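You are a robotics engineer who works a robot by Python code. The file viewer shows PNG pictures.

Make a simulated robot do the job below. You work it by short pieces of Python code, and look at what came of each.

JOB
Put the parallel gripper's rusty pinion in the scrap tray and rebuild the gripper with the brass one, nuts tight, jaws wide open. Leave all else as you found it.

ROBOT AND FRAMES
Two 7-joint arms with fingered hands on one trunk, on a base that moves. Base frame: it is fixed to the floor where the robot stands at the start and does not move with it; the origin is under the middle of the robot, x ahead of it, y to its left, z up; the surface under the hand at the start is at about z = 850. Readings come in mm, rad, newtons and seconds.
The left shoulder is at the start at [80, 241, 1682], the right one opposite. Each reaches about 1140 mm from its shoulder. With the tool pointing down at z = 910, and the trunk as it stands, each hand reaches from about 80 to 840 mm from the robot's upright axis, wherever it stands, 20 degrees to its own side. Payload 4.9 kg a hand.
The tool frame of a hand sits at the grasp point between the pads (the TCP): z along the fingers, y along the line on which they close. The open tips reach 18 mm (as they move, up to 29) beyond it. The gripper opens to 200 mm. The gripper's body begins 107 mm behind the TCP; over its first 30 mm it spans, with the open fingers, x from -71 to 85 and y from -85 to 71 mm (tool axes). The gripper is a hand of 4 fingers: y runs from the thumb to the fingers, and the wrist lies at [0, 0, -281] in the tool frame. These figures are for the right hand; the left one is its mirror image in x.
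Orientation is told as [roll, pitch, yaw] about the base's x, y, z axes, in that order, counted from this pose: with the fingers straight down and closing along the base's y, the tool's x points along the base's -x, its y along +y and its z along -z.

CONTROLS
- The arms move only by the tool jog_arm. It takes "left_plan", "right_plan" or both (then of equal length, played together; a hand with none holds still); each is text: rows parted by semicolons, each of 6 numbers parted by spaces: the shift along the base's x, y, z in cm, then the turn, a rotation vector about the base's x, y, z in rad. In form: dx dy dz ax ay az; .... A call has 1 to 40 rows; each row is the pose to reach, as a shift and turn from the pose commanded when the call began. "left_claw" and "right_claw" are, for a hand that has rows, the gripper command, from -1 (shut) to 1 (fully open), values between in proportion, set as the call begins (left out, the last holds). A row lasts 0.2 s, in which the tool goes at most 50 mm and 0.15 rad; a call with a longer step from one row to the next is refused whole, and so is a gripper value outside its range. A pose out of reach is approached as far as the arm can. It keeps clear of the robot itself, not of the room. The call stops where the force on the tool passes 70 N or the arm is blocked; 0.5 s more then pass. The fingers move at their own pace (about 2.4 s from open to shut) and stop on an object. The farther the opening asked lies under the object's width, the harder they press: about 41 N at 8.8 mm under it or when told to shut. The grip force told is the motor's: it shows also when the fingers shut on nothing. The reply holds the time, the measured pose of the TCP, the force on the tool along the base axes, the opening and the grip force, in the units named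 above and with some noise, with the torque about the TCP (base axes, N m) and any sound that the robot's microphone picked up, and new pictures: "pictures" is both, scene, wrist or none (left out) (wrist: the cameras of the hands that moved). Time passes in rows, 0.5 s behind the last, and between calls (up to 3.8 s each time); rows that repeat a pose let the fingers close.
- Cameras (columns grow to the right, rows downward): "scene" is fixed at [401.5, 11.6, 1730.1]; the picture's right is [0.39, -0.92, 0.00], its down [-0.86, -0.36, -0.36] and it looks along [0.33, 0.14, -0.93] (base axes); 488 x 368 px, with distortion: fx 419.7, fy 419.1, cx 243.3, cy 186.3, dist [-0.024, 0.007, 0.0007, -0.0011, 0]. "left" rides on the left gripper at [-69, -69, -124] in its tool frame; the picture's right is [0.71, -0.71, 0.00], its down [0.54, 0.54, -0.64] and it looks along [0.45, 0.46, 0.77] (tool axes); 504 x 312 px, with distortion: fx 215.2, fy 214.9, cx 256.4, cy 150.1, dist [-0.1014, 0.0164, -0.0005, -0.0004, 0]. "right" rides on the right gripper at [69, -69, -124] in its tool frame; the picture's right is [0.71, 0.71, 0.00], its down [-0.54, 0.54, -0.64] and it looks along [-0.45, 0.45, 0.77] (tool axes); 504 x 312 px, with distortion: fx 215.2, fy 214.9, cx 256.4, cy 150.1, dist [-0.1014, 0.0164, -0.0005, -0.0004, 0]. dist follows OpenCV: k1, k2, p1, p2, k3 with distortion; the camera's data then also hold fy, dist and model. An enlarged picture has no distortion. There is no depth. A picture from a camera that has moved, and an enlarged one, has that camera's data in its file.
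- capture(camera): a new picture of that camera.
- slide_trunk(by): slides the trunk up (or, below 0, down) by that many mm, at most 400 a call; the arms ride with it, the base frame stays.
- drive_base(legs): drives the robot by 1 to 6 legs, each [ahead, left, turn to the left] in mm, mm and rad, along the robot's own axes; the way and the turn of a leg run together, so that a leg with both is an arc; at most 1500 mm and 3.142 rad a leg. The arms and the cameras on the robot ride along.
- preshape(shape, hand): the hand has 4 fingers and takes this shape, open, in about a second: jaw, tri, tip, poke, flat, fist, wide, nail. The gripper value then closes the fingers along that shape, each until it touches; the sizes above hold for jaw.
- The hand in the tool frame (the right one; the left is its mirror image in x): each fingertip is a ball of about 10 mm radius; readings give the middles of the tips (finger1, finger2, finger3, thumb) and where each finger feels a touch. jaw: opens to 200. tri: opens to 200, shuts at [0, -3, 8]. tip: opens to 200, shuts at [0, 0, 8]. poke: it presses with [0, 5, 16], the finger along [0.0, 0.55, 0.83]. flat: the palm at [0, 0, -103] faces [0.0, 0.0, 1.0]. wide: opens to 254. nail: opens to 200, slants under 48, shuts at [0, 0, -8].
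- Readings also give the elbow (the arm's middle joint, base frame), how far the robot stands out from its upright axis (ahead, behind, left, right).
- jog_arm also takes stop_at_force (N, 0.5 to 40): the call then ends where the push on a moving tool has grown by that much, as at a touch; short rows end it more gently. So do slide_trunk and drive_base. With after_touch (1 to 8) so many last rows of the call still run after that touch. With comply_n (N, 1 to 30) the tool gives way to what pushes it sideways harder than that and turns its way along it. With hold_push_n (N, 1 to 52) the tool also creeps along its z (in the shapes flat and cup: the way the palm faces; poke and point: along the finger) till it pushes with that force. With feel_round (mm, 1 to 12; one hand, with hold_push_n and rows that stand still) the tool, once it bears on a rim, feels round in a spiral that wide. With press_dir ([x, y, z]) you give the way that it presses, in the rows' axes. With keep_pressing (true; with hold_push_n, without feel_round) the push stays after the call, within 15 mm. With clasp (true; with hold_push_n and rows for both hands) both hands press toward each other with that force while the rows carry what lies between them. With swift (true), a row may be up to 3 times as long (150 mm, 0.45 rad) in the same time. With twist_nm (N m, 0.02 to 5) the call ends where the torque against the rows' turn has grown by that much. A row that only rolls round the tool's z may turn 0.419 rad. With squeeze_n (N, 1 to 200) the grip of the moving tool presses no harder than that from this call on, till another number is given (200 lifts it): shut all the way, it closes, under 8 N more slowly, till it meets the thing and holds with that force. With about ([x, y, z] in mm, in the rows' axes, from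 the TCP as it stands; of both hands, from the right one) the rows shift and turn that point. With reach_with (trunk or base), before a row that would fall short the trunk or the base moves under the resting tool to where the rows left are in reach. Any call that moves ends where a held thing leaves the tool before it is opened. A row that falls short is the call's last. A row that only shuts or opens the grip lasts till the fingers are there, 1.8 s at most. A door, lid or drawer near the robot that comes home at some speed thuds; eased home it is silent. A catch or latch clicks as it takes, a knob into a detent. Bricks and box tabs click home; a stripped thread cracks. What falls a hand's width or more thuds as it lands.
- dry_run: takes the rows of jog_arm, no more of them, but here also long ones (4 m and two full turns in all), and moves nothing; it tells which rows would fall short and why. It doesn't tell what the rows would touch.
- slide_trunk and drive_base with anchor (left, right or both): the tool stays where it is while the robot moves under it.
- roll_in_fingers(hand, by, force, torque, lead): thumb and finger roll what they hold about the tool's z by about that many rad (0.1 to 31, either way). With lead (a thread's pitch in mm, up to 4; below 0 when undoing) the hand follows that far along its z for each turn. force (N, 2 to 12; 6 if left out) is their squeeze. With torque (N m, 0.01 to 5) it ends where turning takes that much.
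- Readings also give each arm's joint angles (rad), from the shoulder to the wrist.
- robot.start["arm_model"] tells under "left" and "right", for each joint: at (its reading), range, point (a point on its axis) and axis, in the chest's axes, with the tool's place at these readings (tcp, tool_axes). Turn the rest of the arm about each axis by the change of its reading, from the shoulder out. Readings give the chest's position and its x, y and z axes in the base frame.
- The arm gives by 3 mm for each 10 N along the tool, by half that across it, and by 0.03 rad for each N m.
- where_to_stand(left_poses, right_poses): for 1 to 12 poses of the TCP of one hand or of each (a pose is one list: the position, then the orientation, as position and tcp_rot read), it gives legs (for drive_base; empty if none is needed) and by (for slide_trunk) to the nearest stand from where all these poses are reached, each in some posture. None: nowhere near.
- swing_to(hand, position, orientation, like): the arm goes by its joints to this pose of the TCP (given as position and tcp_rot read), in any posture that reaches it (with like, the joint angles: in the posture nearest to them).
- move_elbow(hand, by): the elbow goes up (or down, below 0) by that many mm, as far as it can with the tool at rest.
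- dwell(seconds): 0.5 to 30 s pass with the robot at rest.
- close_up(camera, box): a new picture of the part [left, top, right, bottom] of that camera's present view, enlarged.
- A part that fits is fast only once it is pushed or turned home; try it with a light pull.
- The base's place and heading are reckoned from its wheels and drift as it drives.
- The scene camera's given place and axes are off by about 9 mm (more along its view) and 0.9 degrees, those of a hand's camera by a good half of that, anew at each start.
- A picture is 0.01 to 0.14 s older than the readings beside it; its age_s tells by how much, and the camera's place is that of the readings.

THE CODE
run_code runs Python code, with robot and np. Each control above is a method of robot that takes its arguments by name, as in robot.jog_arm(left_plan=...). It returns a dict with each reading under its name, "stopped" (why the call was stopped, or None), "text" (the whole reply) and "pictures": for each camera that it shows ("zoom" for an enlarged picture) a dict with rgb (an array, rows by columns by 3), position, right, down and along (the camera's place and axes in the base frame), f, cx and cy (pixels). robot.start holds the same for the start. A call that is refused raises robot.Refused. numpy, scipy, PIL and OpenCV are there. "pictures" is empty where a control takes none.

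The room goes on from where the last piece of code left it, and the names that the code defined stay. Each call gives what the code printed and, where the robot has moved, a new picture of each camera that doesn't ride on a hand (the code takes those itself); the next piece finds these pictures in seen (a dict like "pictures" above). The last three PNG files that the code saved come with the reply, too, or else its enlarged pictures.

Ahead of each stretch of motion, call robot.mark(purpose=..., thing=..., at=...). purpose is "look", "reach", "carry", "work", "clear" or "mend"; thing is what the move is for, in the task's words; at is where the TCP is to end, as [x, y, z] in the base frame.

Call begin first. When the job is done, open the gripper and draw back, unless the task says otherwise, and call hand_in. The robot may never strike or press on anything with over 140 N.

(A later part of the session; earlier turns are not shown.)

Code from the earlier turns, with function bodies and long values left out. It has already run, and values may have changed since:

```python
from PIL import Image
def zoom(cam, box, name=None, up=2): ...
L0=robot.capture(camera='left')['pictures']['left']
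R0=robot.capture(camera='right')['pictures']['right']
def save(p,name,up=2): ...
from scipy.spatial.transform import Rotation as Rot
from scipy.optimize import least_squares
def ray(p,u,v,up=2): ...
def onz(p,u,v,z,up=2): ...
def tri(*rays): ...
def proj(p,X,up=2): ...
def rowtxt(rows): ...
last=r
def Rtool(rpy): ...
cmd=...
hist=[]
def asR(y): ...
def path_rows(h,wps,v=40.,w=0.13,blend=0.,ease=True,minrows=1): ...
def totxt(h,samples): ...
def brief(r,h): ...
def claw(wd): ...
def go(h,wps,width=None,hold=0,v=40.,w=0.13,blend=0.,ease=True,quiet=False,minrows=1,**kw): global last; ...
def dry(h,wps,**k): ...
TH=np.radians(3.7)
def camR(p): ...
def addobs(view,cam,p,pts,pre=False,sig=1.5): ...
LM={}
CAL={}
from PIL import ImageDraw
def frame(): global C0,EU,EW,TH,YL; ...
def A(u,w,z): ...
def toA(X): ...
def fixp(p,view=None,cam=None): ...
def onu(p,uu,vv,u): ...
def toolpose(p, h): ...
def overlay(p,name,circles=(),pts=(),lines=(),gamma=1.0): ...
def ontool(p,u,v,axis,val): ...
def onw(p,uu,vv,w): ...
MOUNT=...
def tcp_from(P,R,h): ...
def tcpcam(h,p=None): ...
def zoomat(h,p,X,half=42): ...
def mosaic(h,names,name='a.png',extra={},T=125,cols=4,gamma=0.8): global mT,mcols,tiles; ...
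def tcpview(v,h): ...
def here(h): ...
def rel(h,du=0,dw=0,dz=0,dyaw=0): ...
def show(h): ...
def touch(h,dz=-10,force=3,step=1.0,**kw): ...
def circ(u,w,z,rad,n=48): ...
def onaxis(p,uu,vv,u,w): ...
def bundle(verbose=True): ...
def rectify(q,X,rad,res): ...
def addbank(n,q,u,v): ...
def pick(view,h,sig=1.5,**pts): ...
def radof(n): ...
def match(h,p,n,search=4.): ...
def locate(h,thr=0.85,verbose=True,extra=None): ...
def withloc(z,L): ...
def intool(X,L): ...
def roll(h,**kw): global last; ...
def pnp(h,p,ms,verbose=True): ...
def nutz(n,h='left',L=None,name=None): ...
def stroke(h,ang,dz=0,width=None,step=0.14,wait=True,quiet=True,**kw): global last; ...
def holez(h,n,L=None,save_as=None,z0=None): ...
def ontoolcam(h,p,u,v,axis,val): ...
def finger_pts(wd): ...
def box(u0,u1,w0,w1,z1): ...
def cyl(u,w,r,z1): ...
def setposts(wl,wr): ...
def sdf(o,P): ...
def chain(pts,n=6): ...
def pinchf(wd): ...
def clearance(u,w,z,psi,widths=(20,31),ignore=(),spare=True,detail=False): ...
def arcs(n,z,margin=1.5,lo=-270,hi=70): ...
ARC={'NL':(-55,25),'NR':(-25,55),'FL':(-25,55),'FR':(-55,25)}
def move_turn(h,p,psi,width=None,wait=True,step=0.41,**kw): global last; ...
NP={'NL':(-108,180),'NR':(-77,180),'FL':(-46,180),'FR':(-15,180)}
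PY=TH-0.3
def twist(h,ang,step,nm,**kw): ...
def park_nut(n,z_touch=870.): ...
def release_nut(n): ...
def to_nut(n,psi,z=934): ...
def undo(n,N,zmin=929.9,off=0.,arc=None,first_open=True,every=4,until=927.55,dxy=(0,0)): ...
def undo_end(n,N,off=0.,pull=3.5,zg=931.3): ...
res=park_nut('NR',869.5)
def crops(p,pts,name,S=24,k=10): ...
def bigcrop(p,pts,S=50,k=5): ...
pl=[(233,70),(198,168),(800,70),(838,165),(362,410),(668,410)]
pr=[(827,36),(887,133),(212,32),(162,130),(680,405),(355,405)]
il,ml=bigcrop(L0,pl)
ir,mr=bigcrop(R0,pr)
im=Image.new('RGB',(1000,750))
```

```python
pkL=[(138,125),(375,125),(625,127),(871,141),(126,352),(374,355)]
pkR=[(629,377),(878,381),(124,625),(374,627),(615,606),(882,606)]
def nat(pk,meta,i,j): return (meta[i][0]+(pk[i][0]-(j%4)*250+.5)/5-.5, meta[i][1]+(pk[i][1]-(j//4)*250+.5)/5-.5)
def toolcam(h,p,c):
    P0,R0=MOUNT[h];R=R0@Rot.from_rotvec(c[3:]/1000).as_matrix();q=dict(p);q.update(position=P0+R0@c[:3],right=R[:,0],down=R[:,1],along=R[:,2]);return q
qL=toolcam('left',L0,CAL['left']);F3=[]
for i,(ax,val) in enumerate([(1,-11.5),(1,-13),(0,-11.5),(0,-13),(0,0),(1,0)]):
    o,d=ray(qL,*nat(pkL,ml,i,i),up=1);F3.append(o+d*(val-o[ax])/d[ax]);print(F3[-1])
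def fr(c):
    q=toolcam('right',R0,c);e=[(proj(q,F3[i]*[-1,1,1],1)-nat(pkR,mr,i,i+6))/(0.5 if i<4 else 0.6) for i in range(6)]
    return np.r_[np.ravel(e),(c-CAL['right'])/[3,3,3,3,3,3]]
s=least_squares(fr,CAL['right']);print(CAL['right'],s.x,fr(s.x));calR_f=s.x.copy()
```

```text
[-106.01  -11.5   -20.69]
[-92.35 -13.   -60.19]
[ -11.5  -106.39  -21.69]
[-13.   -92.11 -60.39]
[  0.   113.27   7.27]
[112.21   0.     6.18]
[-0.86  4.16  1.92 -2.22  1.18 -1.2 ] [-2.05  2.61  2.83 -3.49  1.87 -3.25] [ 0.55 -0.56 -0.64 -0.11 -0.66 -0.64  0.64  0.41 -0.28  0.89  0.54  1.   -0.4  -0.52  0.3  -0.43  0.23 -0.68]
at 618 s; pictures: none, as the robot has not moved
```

```python
_bundle=bundle
def bundle(verbose=True):
    _bundle(verbose);CAL['right']=calR_f.copy()
CAL['right']=calR_f.copy()
P,R=tcpcam('right');cmd['right']=dict(p=np.array([811.7,-291.9,1033.3]),R=Rot.identity());print(P,last['right_position'])
def go2(wl,wr,widthL=None,widthR=None,kl={},kr={},**kw):
    global last
    sl=path_rows('left',wl,**kl);sr=path_rows('right',wr,**kr);n=max(len(sl),len(sr))
    sl+=[sl[-1]]*(n-len(sl));sr+=[sr[-1]]*(n-len(sr))
    a=dict(left_plan=totxt('left',sl),right_plan=totxt('right',sr))
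    if widthL is not None: a['left_claw']=claw(widthL)
    if widthR is not None: a['right_claw']=claw(widthR)
    r=robot.jog_arm(**a,**kw);last=r
    cmd['left']=dict(p=sl[-1][0].copy(),R=sl[-1][1]);cmd['right']=dict(p=sr[-1][0].copy(),R=sr[-1][1]);hist.append(('both',None,r))
    brief(r,'left');brief(r,'right');return r
robot.mark(purpose='reach', thing="cover", at=list(A(0,0,916)))
wr=[(A(0,0,1000),TH),(A(0,0,935),TH)]
print(dry('right',wr,blend=40))
r=robot.preshape(shape='tip',hand='right')
r=go2([(A(*NP['NR'],975),PY),(A(-70,275,1000),PY-0.5)],wr,widthR=186,kl=dict(blend=20,v=25),kr=dict(blend=40))
L=locate('right')
pr_=mosaic('right',['nutFL','nutNL','nutFR','nutNR','hub','blueL','blueR','slotLF','slotLN','slotRN','slotRF','slotROF','slotRON','slotLOF','slotLON','yelL','coverNR','coverFR','coverFL','yelR','coverNL','brass'],name='c.png');save(pr_,'a.png')
```

```text
[ 810.77 -290.48 1033.34] [811.9, -291.9, 1033.2]
every row is in reach
t=619.9 stopped=stopped in row 5 (left hand): the held thing left the tool; the commanded pose is now the measured one cmd=[ 577.97  325.98 1000.  ] position=[549.9, 293.8, 912.0] tcp_rot=[0.001, -0.001, -0.232] wrist_force=[1.2, -0.3, -0.3] torque=[-0.03, 0.02, -0.03] width=33.5 gripper_force=0.1 fingertips=[[-144.3, 0.1, -12.9], [0.5, 26.5, 8.0], [145.9, -0.2, -12.9], [-0.2, -26.0, 8.1]]
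   left joints allow a turn about the tool's z of: [5.411, -2.094]
   right joints allow a turn about the tool's z of: [4.189, -2.618]
   stopped in row 5 (left hand): the held thing left the tool; the commanded pose is now the measured one
t=619.9 stopped=stopped in row 5 (left hand): the held thing left the tool; the commanded pose is now the measured one cmd=[665.86  56.17 935.  ] position=[785.3, -225.9, 1026.7] tcp_rot=[0.003, 0.004, 0.004] wrist_force=[0.3, -0.7, 0.9] torque=[0.03, 0.03, -0.01] width=168.8 gripper_force=23.0 fingertips=[[136.5, -0.1, -5.1], [0.1, 77.3, 12.5], [-138.5, 0.0, -6.1], [0.4, -83.7, 11.2]]
   left joints allow a turn about the tool's z of: [5.411, -2.094]
   right joints allow a turn about the tool's z of: [4.189, -2.618]
   stopped in row 5 (left hand): the held thing left the tool; the commanded pose is now the measured one
  loc [ 100.46 -290.04 1027.15] rpy [3.45 4.6  2.36] cmd [  0.   0. 935.] {'nutFR': 0.4, 'brass': 0.6, 'bNR': 0.4, 'h4': 0.6, 'slotRF': 1.3, 'slotROF': 1.5, 'slotRON': 0.6}
at 621 s; pictures: scene, c.png, a.png
```

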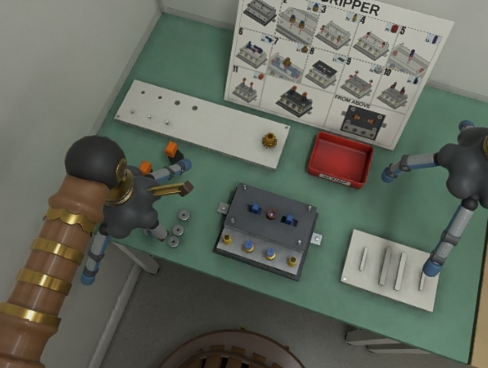

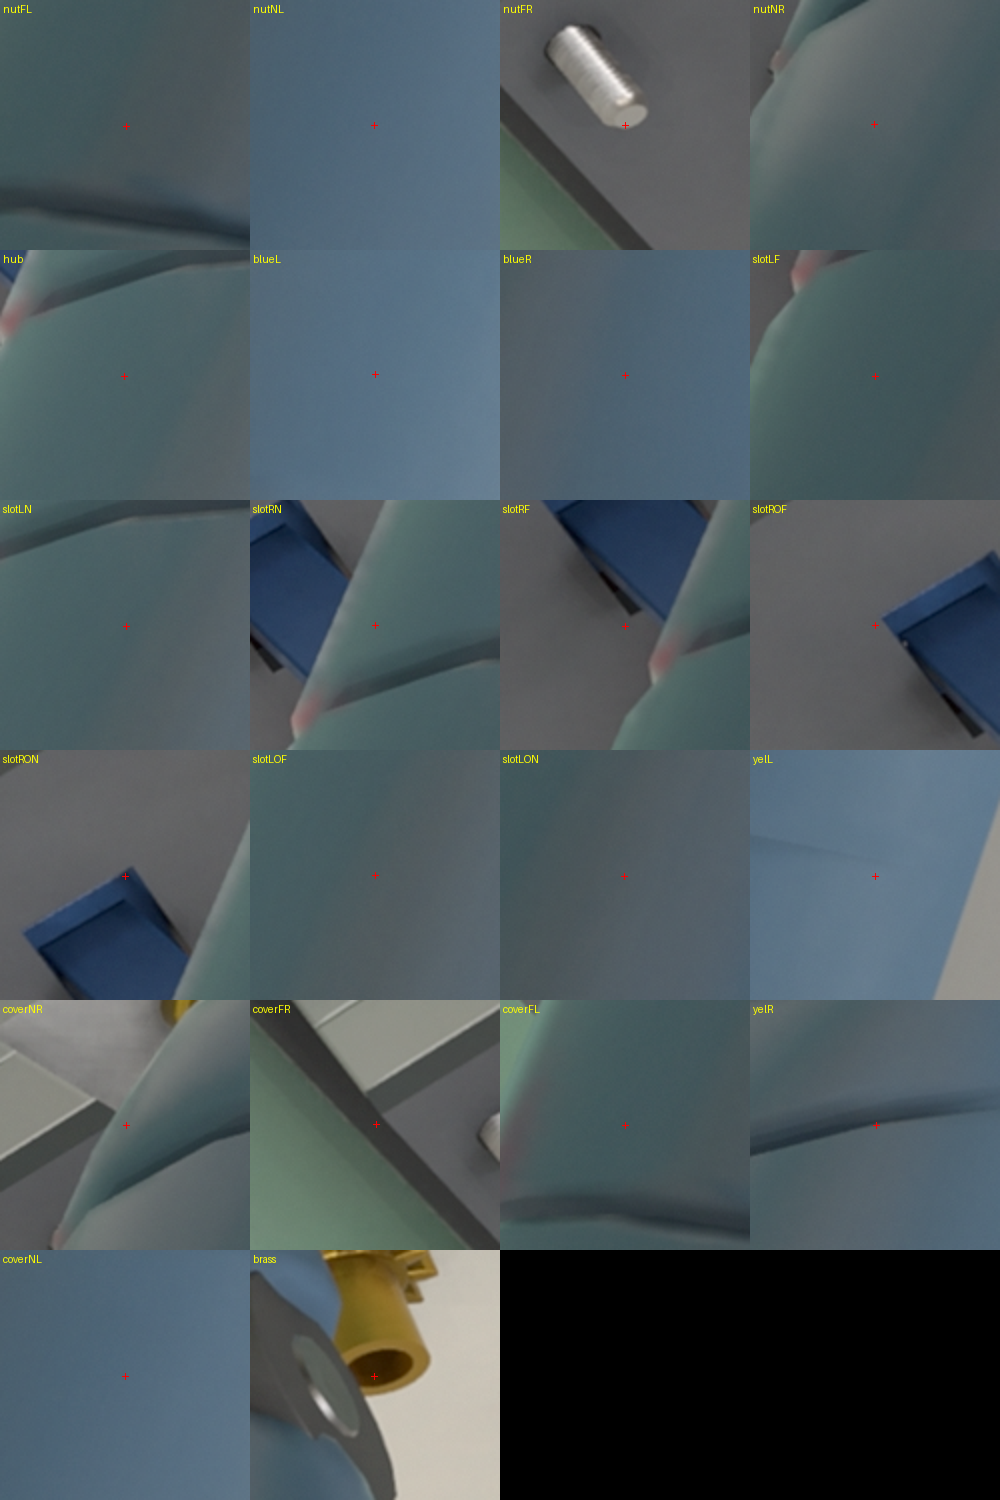

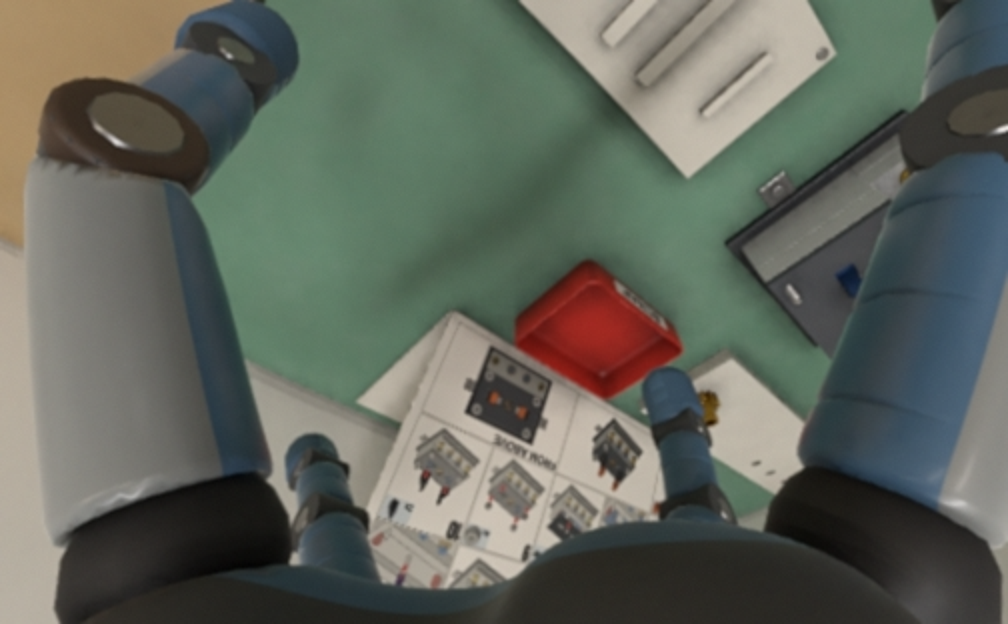

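```python
print(last['text'])
p=robot.capture(camera='left')['pictures']['left'];save(p,'a.png')
z=zoom('left',[190,40,330,190],'b.png')
for h in ('left','right'):
    P,R=tcpcam(h);print(h,P,R.as_euler('xyz'),last[h+'_position'])
```

```text
t: 619.9
left_position: [549.9, 293.8, 912.0]
left_tcp_rot: [0.001, -0.001, -0.232]
left_wrist_force: [1.2, -0.3, -0.3]
left_torque: [-0.03, 0.02, -0.03]
left_width: 33.5
left_gripper_force: 0.1
left_shape: tip
left_fingertips: [[-144.3, 0.1, -12.9], [0.5, 26.5, 8.0], [145.9, -0.2, -12.9], [-0.2, -26.0, 8.1]]
left_joint angles: [-0.182, -0.363, 0.349, 1.876, 0.124, -1.529, 1.187]
left_elbow: [139.9, 227.2, 1257.3]
right_position: [785.3, -225.9, 1026.7]
right_tcp_rot: [0.003, 0.004, 0.004]
right_wrist_force: [0.3, -0.7, 0.9]
right_torque: [0.03, 0.03, -0.01]
right_width: 168.8
right_gripper_force: 23.0
right_shape: tip
right_fingertips: [[136.5, -0.1, -5.1], [0.1, 77.3, 12.5], [-138.5, 0.0, -6.1], [0.4, -83.7, 11.2]]
right_joint angles: [0.663, 1.309, -2.187, 1.648, 1.21, -1.004, -0.4]
right_elbow: [619.3, -523.4, 1543.5]
left joints allow a turn about the tool's z of: [5.411, -2.094]
right joints allow a turn about the tool's z of: [4.189, -2.618]
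trunk travel left (down, up): [-700.0, 140.0]
robot x, y, heading: [183.0, -51.6, 0.003]
stands out: [757.0, 300.0, 423.0, 567.0]
chest position: [183.2, -51.7, 1683.0]
chest axes: [[1.0, 0.0013, -0.0031], [-0.0013, 1.0, 0.0011], [0.0031, -0.0011, 1.0]]
stopped in row 5 (left hand): the held thing left the tool; the commanded pose is now the measured one
left [551.32 293.82 911.95] [ 0.   -0.   -0.23] [549.9, 293.8, 912.0]
right [ 784.16 -226.31 1026.75] [0. 0. 0.] [785.3, -225.9, 1026.7]
at 621 s; pictures: a.png, b.png
```

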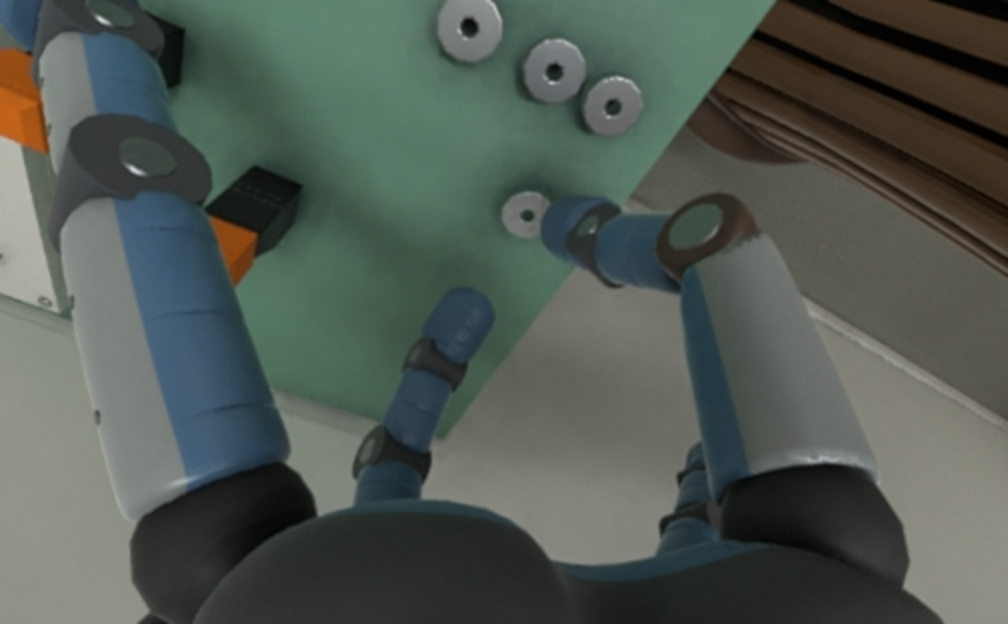

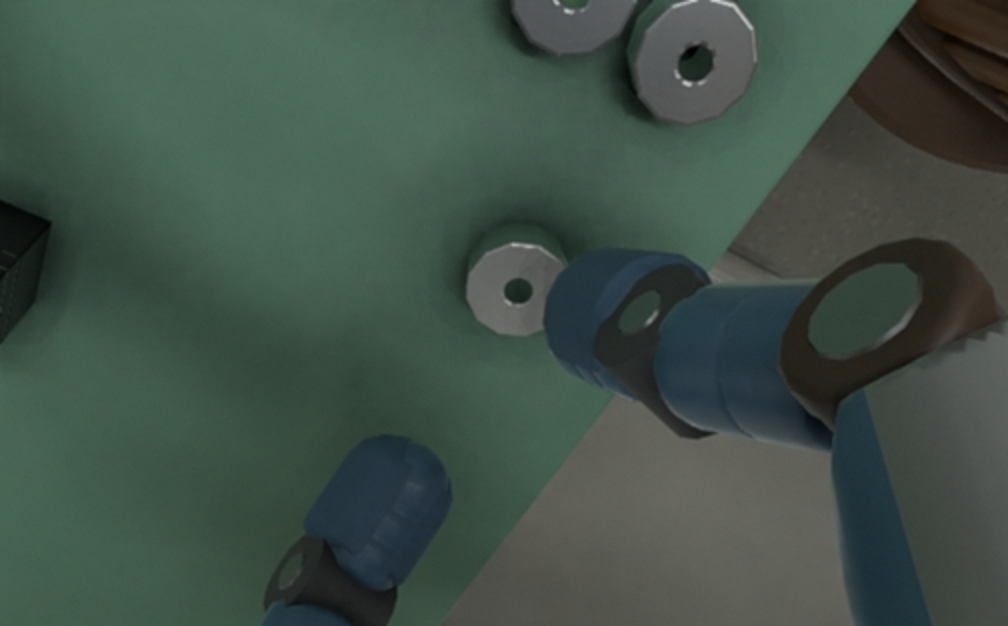

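```python
cmd['left']=dict(p=np.array([550.3,293.9,912.0]),R=Rot.from_euler('z',-0.233))
cmd['right']=dict(p=np.array([784.8,-226.1,1026.7]),R=Rot.from_euler('xyz',[0.003,0.004,0.004]))
wr=[(A(0,0,1000),TH),(A(0,0,937),TH)]
r=go2([(A(*NP['NR'],975),PY),(A(-70,275,1000),PY-0.5)],wr,widthR=190,kl=dict(blend=20,v=25),kr=dict(blend=40))
L=locate('right')
pr_=mosaic('right',['nutFL','nutNL','nutFR','nutNR','hub','blueL','blueR','slotLF','slotLN','slotRN','slotRF','slotROF','slotRON','slotLOF','slotLON','yelL','coverNR','coverFR','coverFL','yelR','coverNL','brass'],name='c.png');save(pr_,'a.png')
```

```text
t=624.2 stopped=None cmd=[ 577.97  325.98 1000.  ] position=[578.0, 323.9, 999.5] tcp_rot=[-0.005, 0.002, -0.735] wrist_force=[0.0, 0.3, -0.2] torque=[-0.03, 0.02, -0.02] width=33.5 gripper_force=0.2 fingertips=[[-146.7, -0.7, -13.1], [0.5, 26.5, 8.0], [145.9, -0.2, -12.9], [0.0, -26.6, 8.5]]
   left joints allow a turn about the tool's z of: [4.712, -2.443]
   right joints allow a turn about the tool's z of: [3.665, -3.142]
t=624.2 stopped=None cmd=[665.86  56.17 937.  ] position=[664.2, 56.9, 938.8] tcp_rot=[-0.005, 0.002, 0.065] wrist_force=[-0.4, 0.0, 0.9] torque=[-0.01, -0.02, -0.01] width=188.4 gripper_force=0.0 fingertips=[[146.2, -0.7, -12.5], [-0.6, 105.3, 8.2], [-145.0, 0.8, -12.1], [-0.4, -104.6, 8.3]]
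   left joints allow a turn about the tool's z of: [4.712, -2.443]
   right joints allow a turn about the tool's z of: [3.665, -3.142]
  loc [ -0.77   1.21 938.88] rpy [-4.32  1.08 60.99] cmd [  0.   0. 937.] {'hub': 0.2, 'blueR': 1.4, 'slotLF': 0.5, 'slotLN': 0.2, 'blueL': 0.7, 'stepNL': 0.9, 'brass': 0.7, 'bNR': 0.6, 'h4': 0.4, 'slotRF': 0.6, 'slotLON': 0.5, 'coverFR': 16.7, 'slotROF': 0.4, 'slotRON': 0.7}
at 624 s; pictures: scene, c.png, a.png
```

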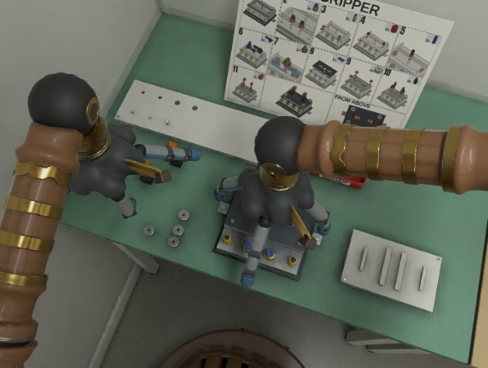

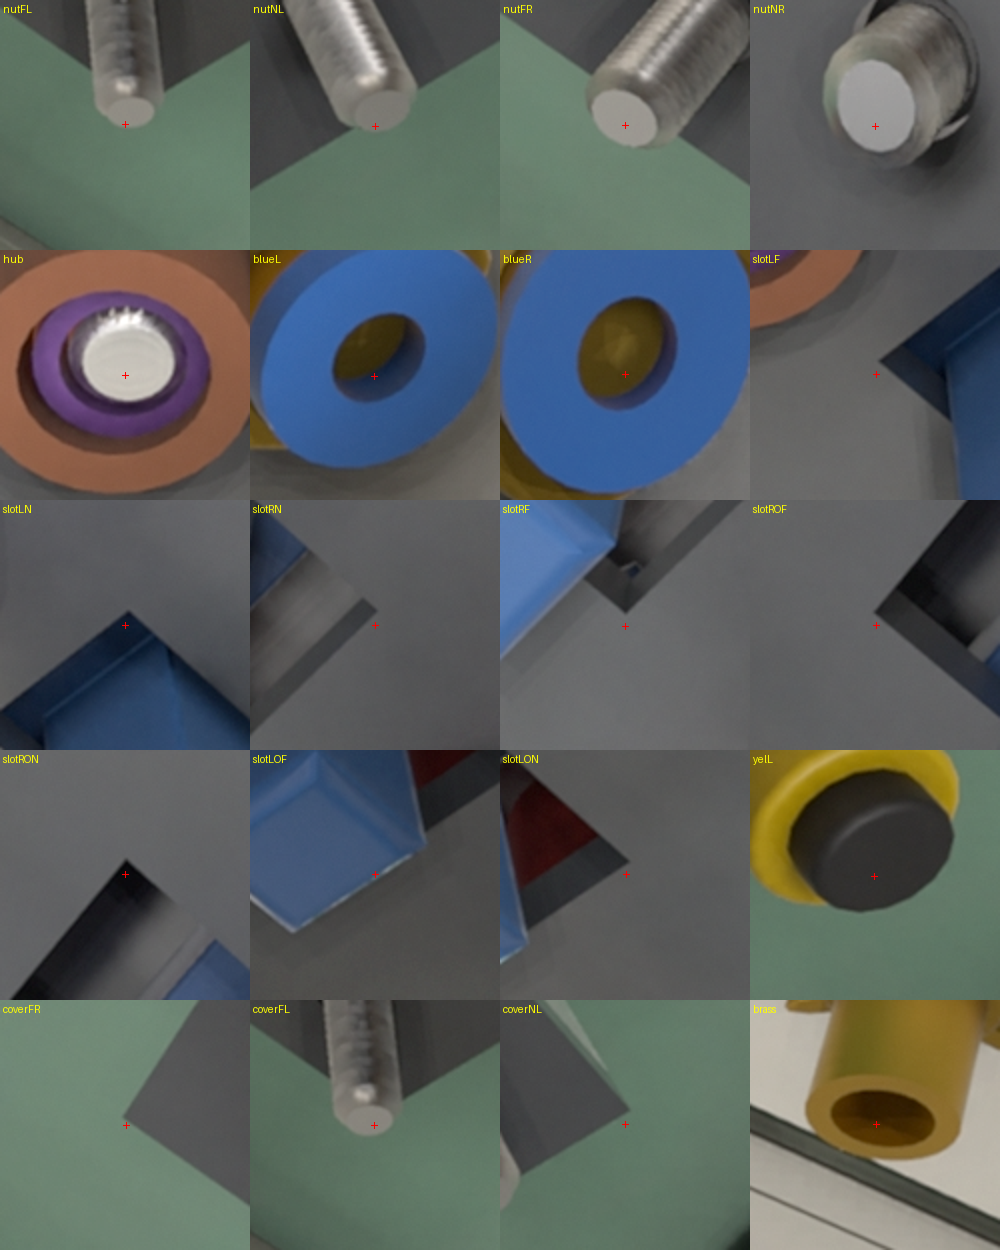

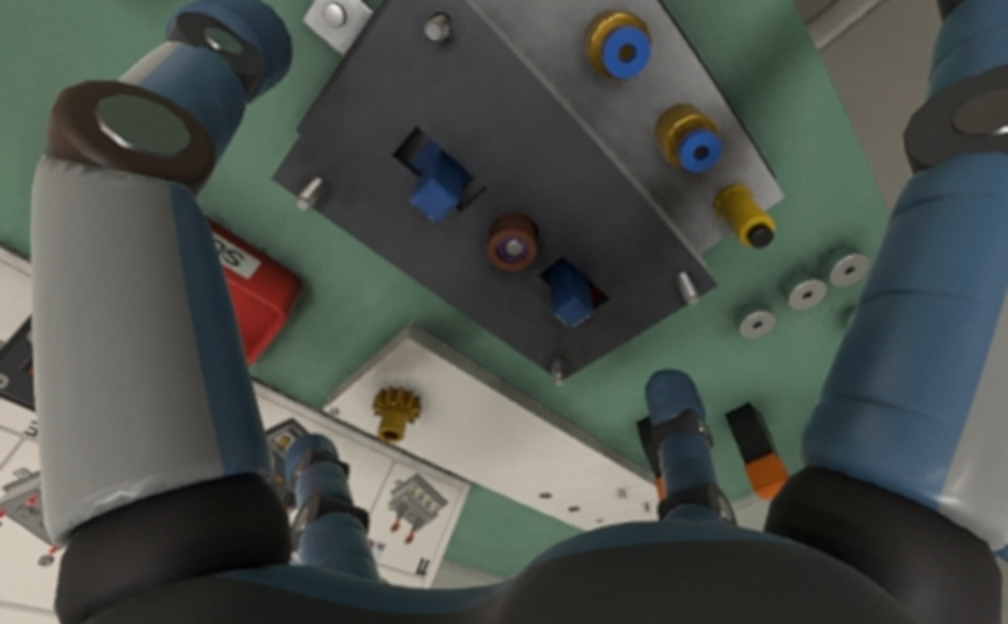

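```python
L=locate('right',extra=dict(nutFL=(131,113),nutNL=(382,111),nutFR=(624,117),nutNR=(876,105),hub=(129,364),blueL=(379,357),blueR=(627,352),yelL=(883,859),brass=(883,1118)))
def servo(h,L,tgt,yaw,gain=1.,tilt=True):
    dR=Rot.from_euler('z',yaw)*L['RT'].inv()
    if not tilt: dR=Rot.from_euler('z',dR.as_rotvec()[2])
    return (cmd[h]['p']+(tgt-L['T'])*np.array([gain,gain,1]),Rot.from_rotvec(dR.as_rotvec()*gain)*cmd[h]['R'])
r=go('right',[servo('right',L,A(0,0,916.2),TH,0.8)],v=6,width=179,hold=1)
skip={'coverFR'}
L=locate('right')
p=robot.capture(camera='right')['pictures']['right'];save(p,'a.png')
z=zoom('right',[280,160,400,235],'b.png')
```

```text
loc [ -0.71   1.21 938.77] rpy [-4.    1.06 61.2 ] cmd [  0.   0. 937.] {'hub': 1.2, 'blueR': 0.8, 'slotLF': 0.8, 'slotLN': 0.4, 'blueL': 0.2, 'stepNL': 1.5, 'brass': 0.9, 'bNR': 0.5, 'h4': 0.5, 'slotRF': 0.6, 'slotLON': 0.6, 'coverFR': 16.9, 'slotROF': 0.5, 'slotRON': 0.7, 'nutFL': 0.2, 'nutNL': 0.4, 'nutFR': 0.4, 'nutNR': 1.4, 'yelL': 1.0}
t=625.9 stopped=None cmd=[666.5   55.24 914.43] position=[665.8, 56.9, 916.3] tcp_rot=[0.002, -0.001, 0.073] wrist_force=[-0.3, -0.4, -0.2] torque=[0.01, -0.04, -0.01] width=178.7 gripper_force=0.1 fingertips=[[146.2, -0.7, -12.5], [-0.8, 99.2, 7.6], [-146.5, -0.5, -13.0], [0.2, -99.7, 7.9]]
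   right joints allow a turn about the tool's z of: [3.665, -3.142]
  loc [ -0.11   0.54 915.65] rpy [ 4.65  0.64 68.95] cmd [  0.57  -0.96 914.43] {'nutFL': 0.1, 'hub': 1.0, 'blueR': 0.7, 'slotLF': 0.7, 'slotLN': 0.5, 'yelL': 1.6, 'nutFR': 0.7, 'blueL': 0.3, 'stepNL': 1.2, 'slotRN': 7.7, 'brass': 0.9, 'bNR': 0.4, 'h4': 0.6, 'nutNR': 1.3, 'slotLON': 0.9, 'slotROF': 1.0, 'slotRON': 0.9}
at 626 s; pictures: scene, a.png, b.png
```

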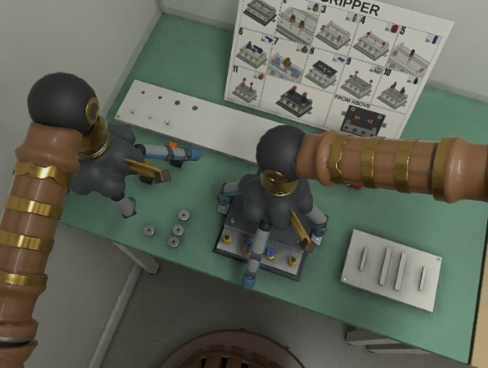

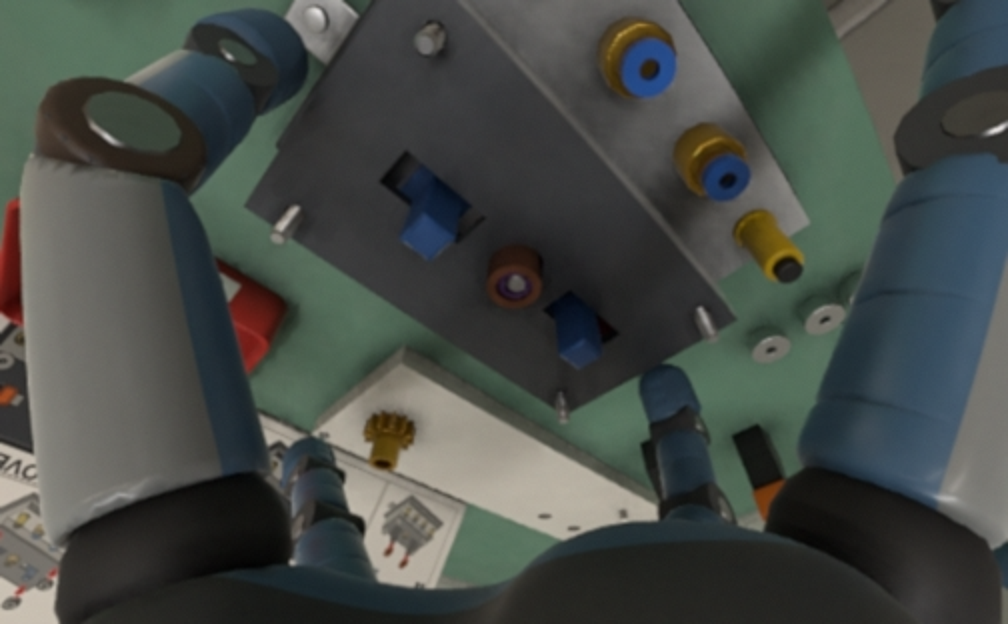

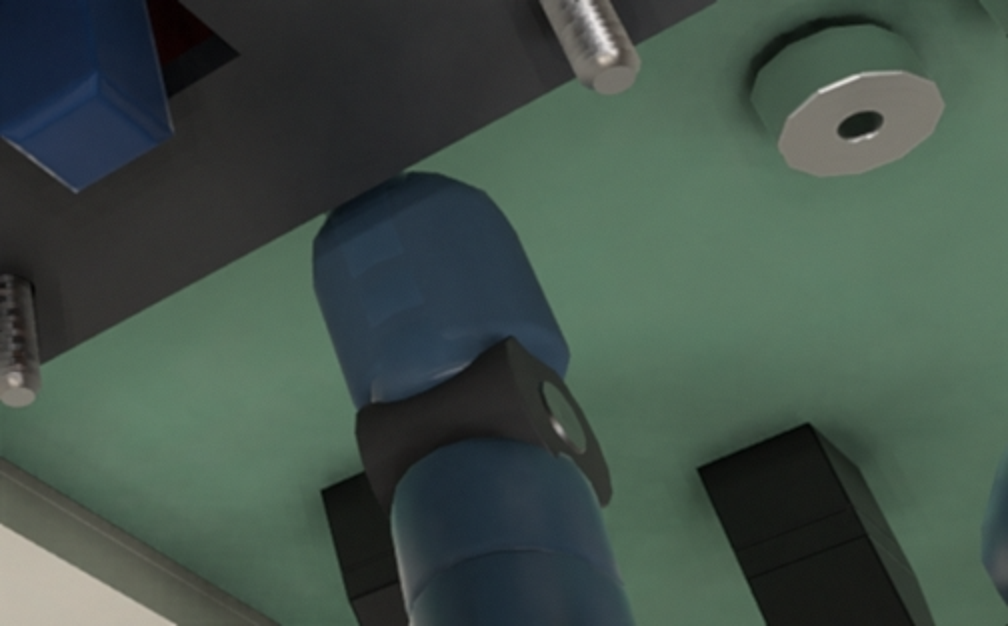

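```python
r=go('right',[here('right')],width=0,squeeze_n=25)
L=locate('right')
z=zoom('right',[280,160,400,235],'b.png')
z=zoom('right',[80,0,200,75],'a.png')
```

```text
t=627.0 stopped=None cmd=[666.5   55.24 914.43] position=[664.6, 56.6, 916.4] tcp_rot=[0.004, -0.001, 0.073] wrist_force=[-0.4, 1.1, 1.6] torque=[0.02, 0.02, 0.05] width=166.0 gripper_force=25.6 fingertips=[[140.4, -0.4, -8.0], [-0.1, 89.7, 9.7], [-140.7, -0.3, -8.7], [0.3, -93.2, 9.5]]
   right_mean force: [-0.03, 0.38, 0.14]
   right_touch: [-, [-0.2, 84.1, 8.9], -, [0.4, -86.2, 8.0]]
   right joints allow a turn about the tool's z of: [3.665, -3.142]
  loc [ -0.13   1.36 916.  ] rpy [ 5.84  0.55 69.21] cmd [  0.57  -0.96 914.43] {'nutFL': 0.4, 'hub': 1.3, 'blueR': 0.6, 'slotLF': 0.8, 'slotLN': 0.6, 'yelL': 1.2, 'nutFR': 1.4, 'blueL': 0.4, 'stepNL': 1.2, 'slotRN': 8.8, 'brass': 0.8, 'bNR': 0.6, 'h4': 0.7, 'nutNR': 0.6, 'slotLON': 0.7, 'slotROF': 0.7, 'slotRON': 2.3}
at 627 s; pictures: scene, b.png, a.png
```

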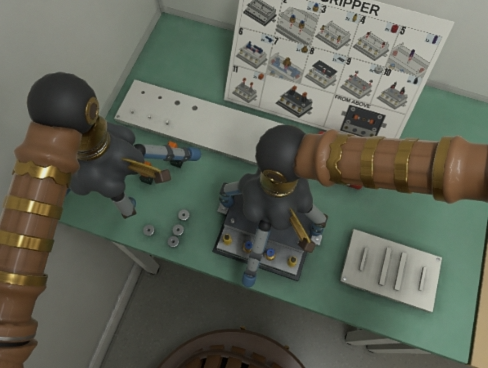

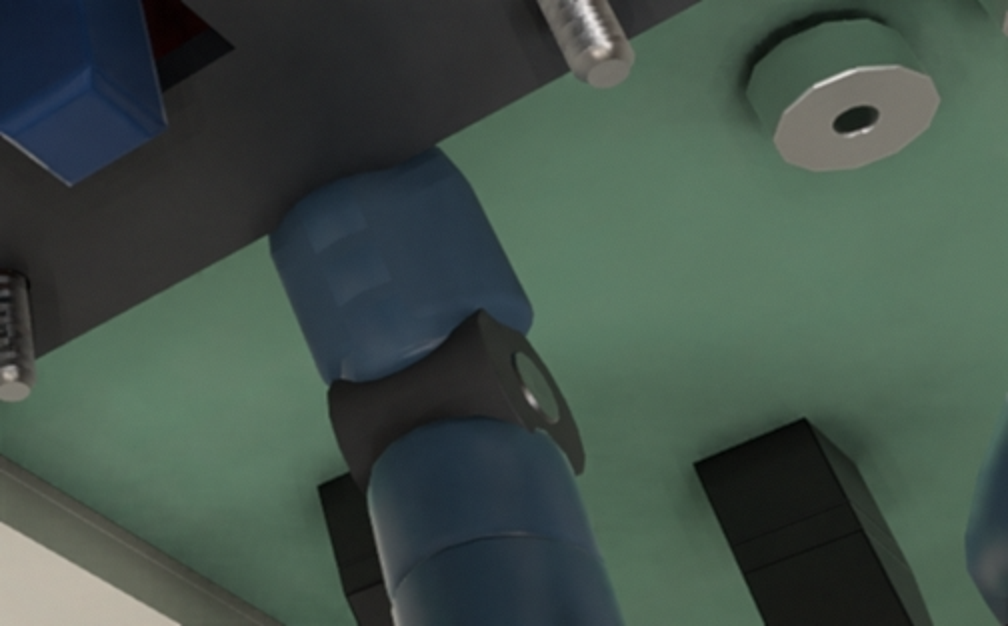

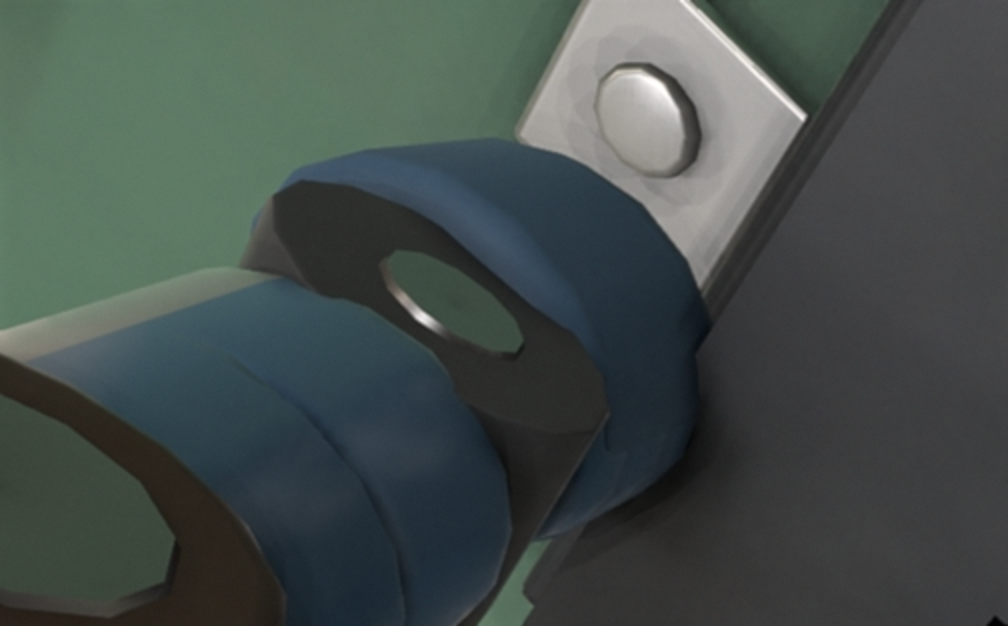

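```python
coverL=L; coverCmd=here('right')
CF=['coverFR','coverNL','slotLF','slotLN','slotRF','slotROF','slotRON','slotLON']
p=robot.capture(camera='right')['pictures']['right'];q=withloc(p,L)
cbox={};cpx={}
for n in CF:
    u,v=proj(q,LM[n],1);u=np.clip(u,42,462);v=np.clip(v,26,286);cbox[n]=[float(u-42),float(v-26),float(u+42),float(v+26)]
    z=zoom('right',cbox[n]);cpx[n]=(z,proj(withloc(z,L),LM[n],1))
def covermosaic(name,ref=True,T=125):
    im=Image.new('RGB',(1000,1000));dr=ImageDraw.Draw(im)
    for i,n in enumerate(CF):
        z0,(u,v)=cpx[n];z=zoom('right',cbox[n]);u0=int(round(u-T/2));v0=int(round(v-T/2))
        for k,zz in enumerate((z0,z)):
            t=Image.fromarray((255*(zz['rgb']/255.)**0.7).astype(np.uint8)).crop((u0,v0,u0+T,v0+T)).resize((250,250),Image.BICUBIC)
            ox,oy=(i%4)*250,((i//4)*2+k)*250;im.paste(t,(ox,oy));dr.text((ox+3,oy+3),n+(' now' if k else ' ref'),fill=(255,255,0))
            cu,cv=ox+(u-u0+.5)*2-.5,oy+(v-v0+.5)*2-.5
            dr.line([(cu-3,cv),(cu+3,cv)],fill=(255,0,0));dr.line([(cu,cv-3),(cu,cv+3)],fill=(255,0,0))
    im.save(name)
robot.mark(purpose='carry', thing="cover", at=list(A(0,0,960)))
r=go('right',[rel('right',dz=8)],v=1.6,ease=False,stop_at_force=10)
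covermosaic('a.png')
```

```text
t=628.7 stopped=None cmd=[666.5   55.24 922.43] position=[665.4, 55.9, 923.7] tcp_rot=[0.002, -0.001, 0.073] wrist_force=[-0.2, 1.3, -3.0] torque=[0.01, -0.02, 0.03] width=169.2 gripper_force=25.3 fingertips=[[115.8, -0.7, 6.1], [0.1, 89.7, 7.2], [-117.1, -0.4, 6.3], [0.3, -92.1, 8.9]]
   right_touch: [-, [-0.1, 83.7, 8.0], -, [-0.2, -85.6, 9.3]]
   right joints allow a turn about the tool's z of: [3.665, -3.142]
at 629 s; pictures: scene, a.png
```

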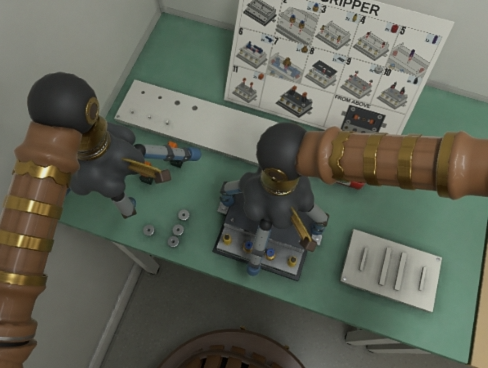

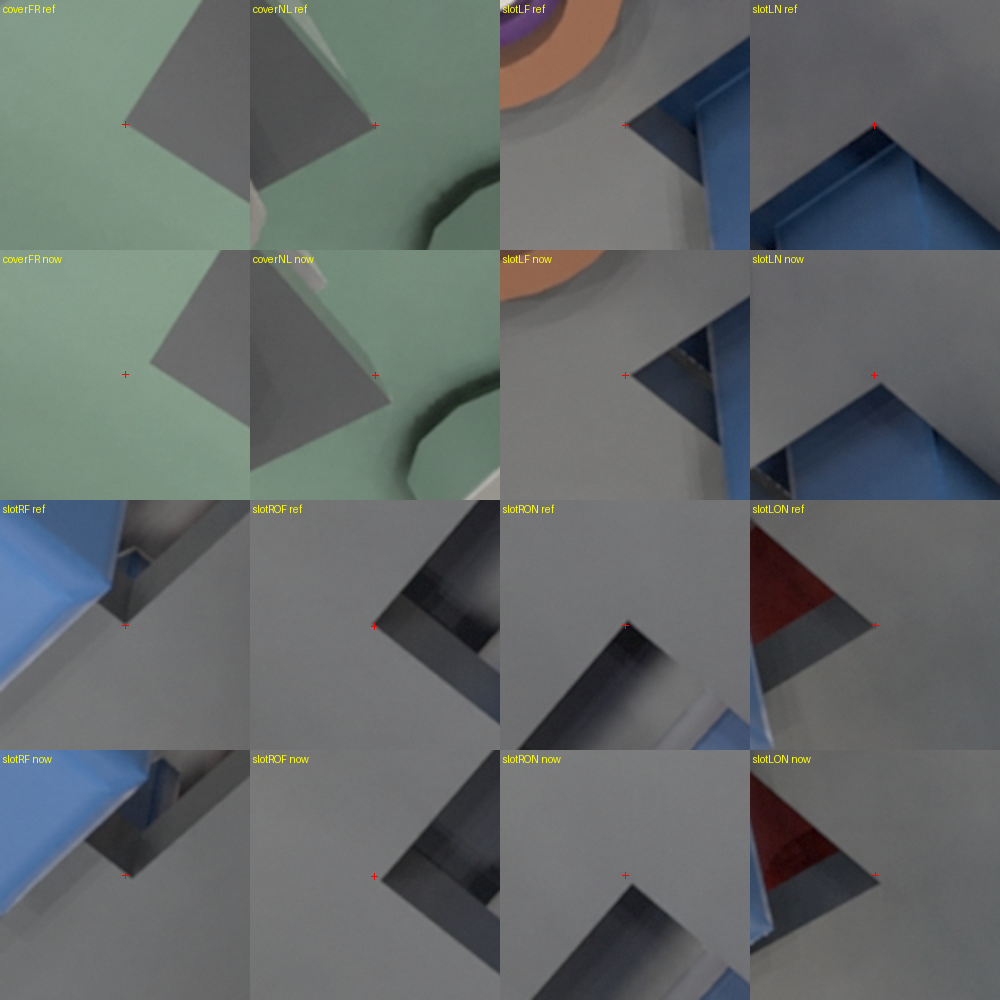

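```python
def coverfit(picks,L=None):
    """picks in the mosaic's 'now' tiles -> pose of the cover in the frame of the grasp (camera held at the grasp pose)"""
    Xs=[];uv=[];zs=[]
    for n,(u,v) in picks.items():
        i=CF.index(n);z0,(ur,vr)=cpx[n];u0=int(round(ur-62.5));v0=int(round(vr-62.5))
        Xs.append(LM[n]);uv.append([u-(i%4)*250+2*u0,v-((i//4)*2+1)*250+2*v0]);zs.append(withloc(z0,coverL))
    c=A(0,0,908.1);B=np.array([EU,EW,[0,0,1]]).T
    def f(x):
        R=Rot.from_rotvec(B@x[3:]/1000)
        return np.ravel([proj(z,c+B@x[:3]+R.apply(X-c))-t for z,X,t in zip(zs,Xs,uv)])
    s=least_squares(f,np.zeros(6));print('cover in hand: du,dw,dz',s.x[:3],'rot(u,w,z) mrad',s.x[3:],'rms',np.sqrt((s.fun**2).mean()));return s.x
coverfit(dict(coverFR=(150,362),coverNL=(391,402),slotLF=(631,375),slotLN=(881,383),slotRF=(133,878),slotROF=(381,880),slotRON=(632,884),slotLON=(880,883)))
r=go('right',[rel('right',dz=4)],v=1.0,ease=False,stop_at_force=10,hold=2)
covermosaic('a.png')
```

```text
cover in hand: du,dw,dz [-0.17  0.44  0.15] rot(u,w,z) mrad [-3.27 52.4  -1.03] rms 0.819794592773687
t=630.3 stopped=None cmd=[666.5   55.24 926.43] position=[666.2, 55.1, 927.5] tcp_rot=[0.003, 0.0, 0.074] wrist_force=[1.3, 3.2, -3.4] torque=[-0.01, 0.03, 0.03] width=169.2 gripper_force=25.2 fingertips=[[115.8, -0.7, 6.1], [0.1, 89.7, 7.2], [-117.1, -0.4, 6.3], [0.3, -92.1, 8.9]]
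   right_mean force: [0.52, 2.49, -2.43]
   right_touch: [-, [0.7, 83.7, 7.9], -, [0.5, -86.3, 8.7]]
   right joints allow a turn about the tool's z of: [3.665, -3.142]
at 630 s; pictures: scene, a.png
```

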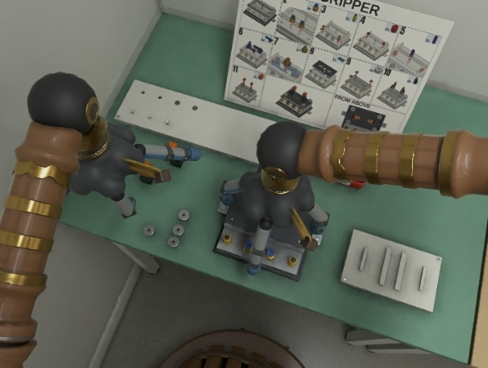

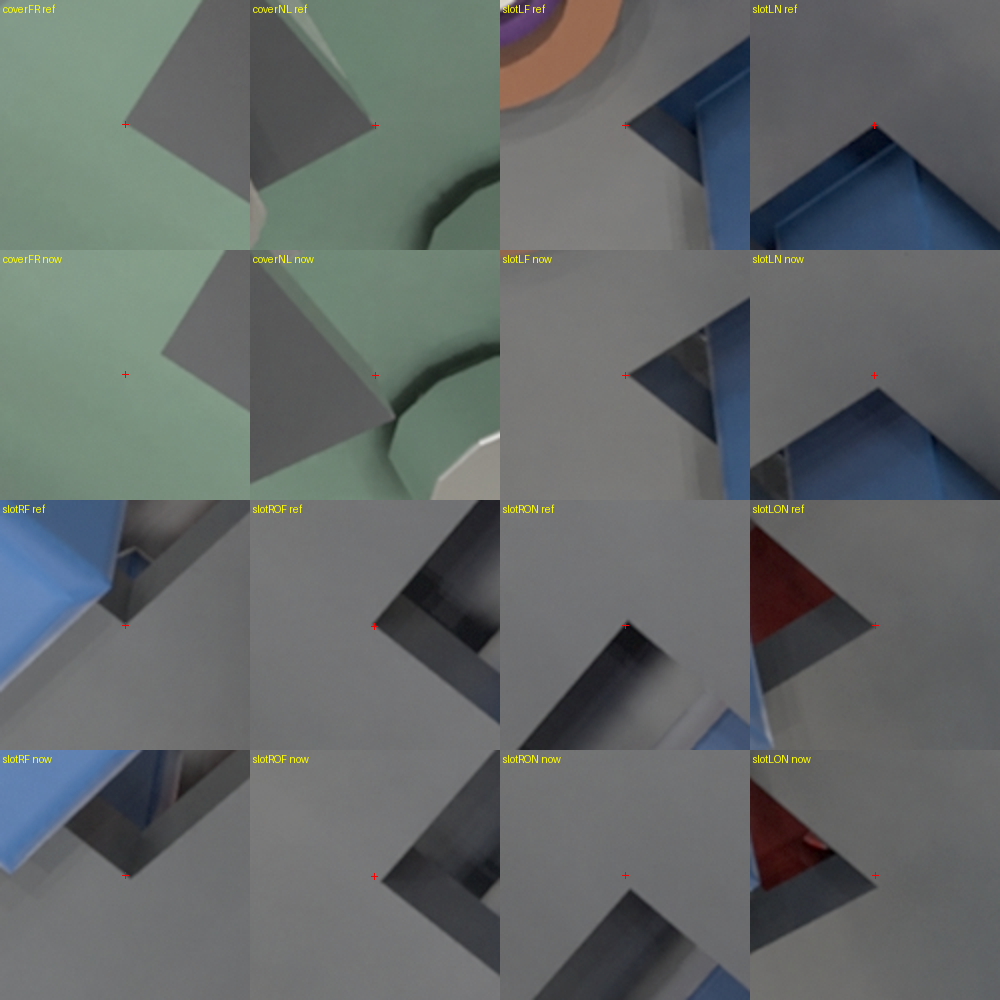

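```python
coverfit(dict(coverFR=(161,353),coverNL=(396,418),slotLF=(628,375),slotLN=(878,387),slotRF=(130,878),slotROF=(381,881),slotRON=(630,889),slotLON=(878,886)))
skip=set(CF)|{'coverFL','coverNR','slotRN','slotLOF','hub','nutFL','nutNL','nutFR','nutNR'}
L=locate('right')
r=go('right',[rel('right',dw=1.2,du=0.1),rel('right',dw=1.2,du=0.1,dz=3)],v=1.0,ease=False,stop_at_force=10,hold=2)
L=locate('right')
covermosaic('a.png')
```

```text
cover in hand: du,dw,dz [0.02 0.48 0.09] rot(u,w,z) mrad [-2.42 82.19 -0.76] rms 0.8950900769501164
  loc [  0.     0.04 927.13] rpy [ 4.23  0.16 70.12] cmd [  0.57  -0.96 926.43] {'blueR': 0.6, 'yelL': 1.4, 'blueL': 0.2, 'stepNL': 1.3, 'brass': 0.7, 'bNR': 0.9, 'h4': 0.6}
t=631.9 stopped=None cmd=[666.52  56.45 929.43] position=[665.8, 57.1, 930.0] tcp_rot=[0.002, 0.001, 0.071] wrist_force=[-0.5, -0.2, -2.0] torque=[0.04, 0.02, 0.01] width=169.1 gripper_force=25.0 fingertips=[[115.8, -0.7, 6.1], [-0.3, 90.0, 9.1], [-117.1, -0.4, 6.3], [0.3, -92.1, 8.9]]
   right_mean force: [0.6, 0.0, -1.91]
   right_touch: [-, [-0.2, 83.2, 8.3], -, [0.2, -85.3, 8.9]]
   right joints allow a turn about the tool's z of: [3.665, -3.142]
  loc [  0.57   0.81 930.2 ] rpy [ 3.72  0.17 68.79] cmd [  0.67   0.24 929.43] {'blueR': 0.8, 'yelL': 1.4, 'blueL': 0.3, 'stepNL': 1.3, 'brass': 0.6, 'h4': 0.3}
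at 632 s; pictures: scene, a.png
```

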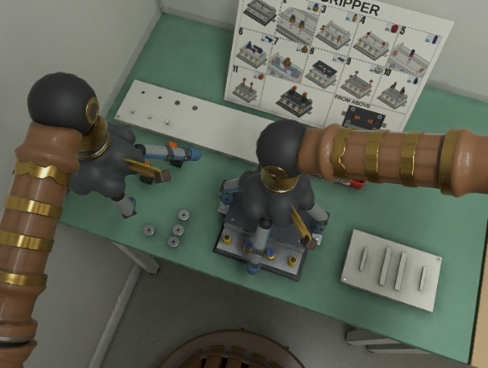

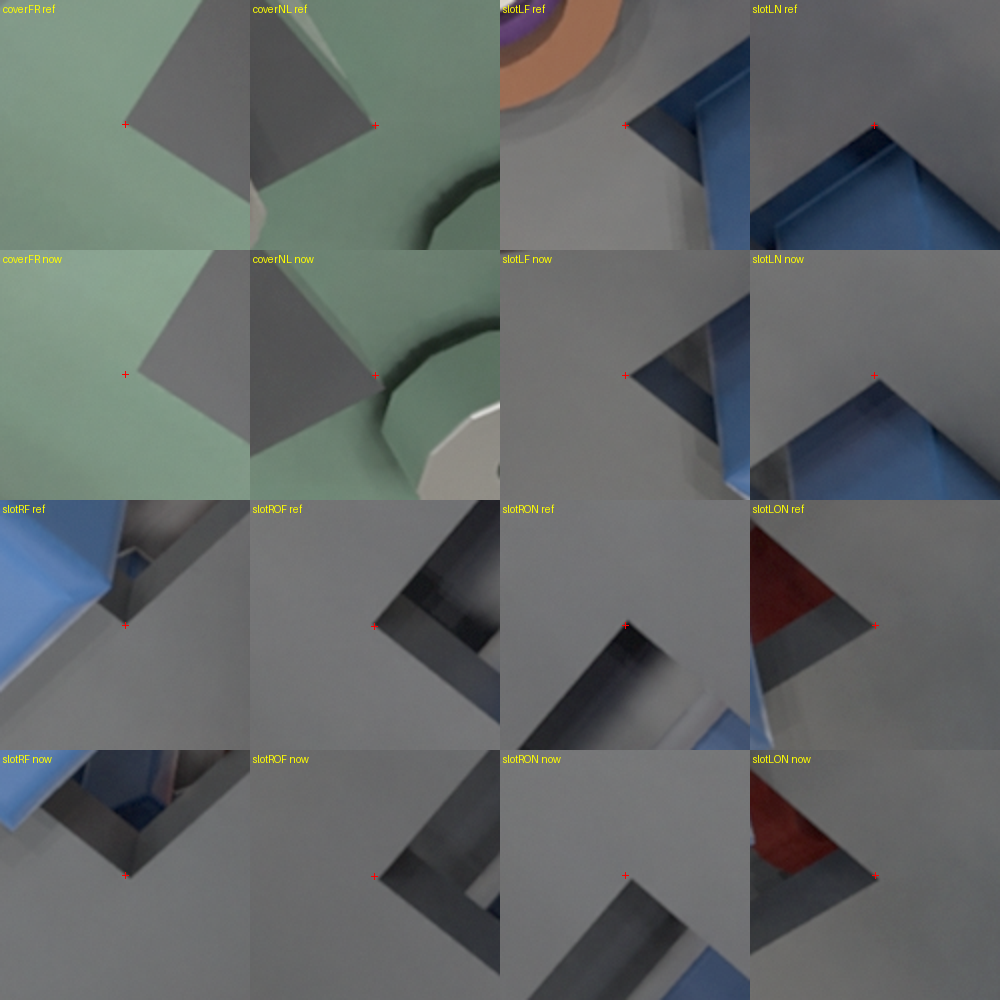

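```python
coverfit(dict(coverFR=(137,370),coverNL=(385,388),slotLF=(629,375),slotLN=(879,379),slotRF=(130,878),slotROF=(378,879),slotRON=(631,879),slotLON=(879,879)))
r=go('right',[rel('right',du=-0.3,dz=11)],v=1.8,ease=False,stop_at_force=8,hold=2)
L=locate('right')
covermosaic('a.png')
```

```text
cover in hand: du,dw,dz [-0.17  0.25  0.16] rot(u,w,z) mrad [-2.65 24.82 -0.61] rms 0.9097634593627635
t=633.9 stopped=None cmd=[666.22  56.43 940.43] position=[665.2, 56.8, 942.0] tcp_rot=[0.002, 0.001, 0.071] wrist_force=[0.4, -0.5, -1.7] torque=[0.0, 0.03, -0.01] width=169.1 gripper_force=25.2 fingertips=[[115.8, -0.7, 6.1], [-0.3, 90.0, 9.1], [-117.1, -0.4, 6.3], [0.3, -92.1, 8.9]]
   right_mean force: [-0.21, 0.38, -2.01]
   right_touch: [-, [0.5, 83.9, 8.2], -, [0.6, -86.5, 8.6]]
   right joints allow a turn about the tool's z of: [3.665, -3.142]
  loc [ -0.06   1.6  941.47] rpy [ 3.19 -0.1  68.73] cmd [  0.37   0.24 940.43] {'blueR': 0.4, 'yelL': 1.1, 'blueL': 0.3, 'stepNL': 1.3, 'brass': 0.4, 'h4': 0.7}
at 634 s; pictures: scene, a.png
```

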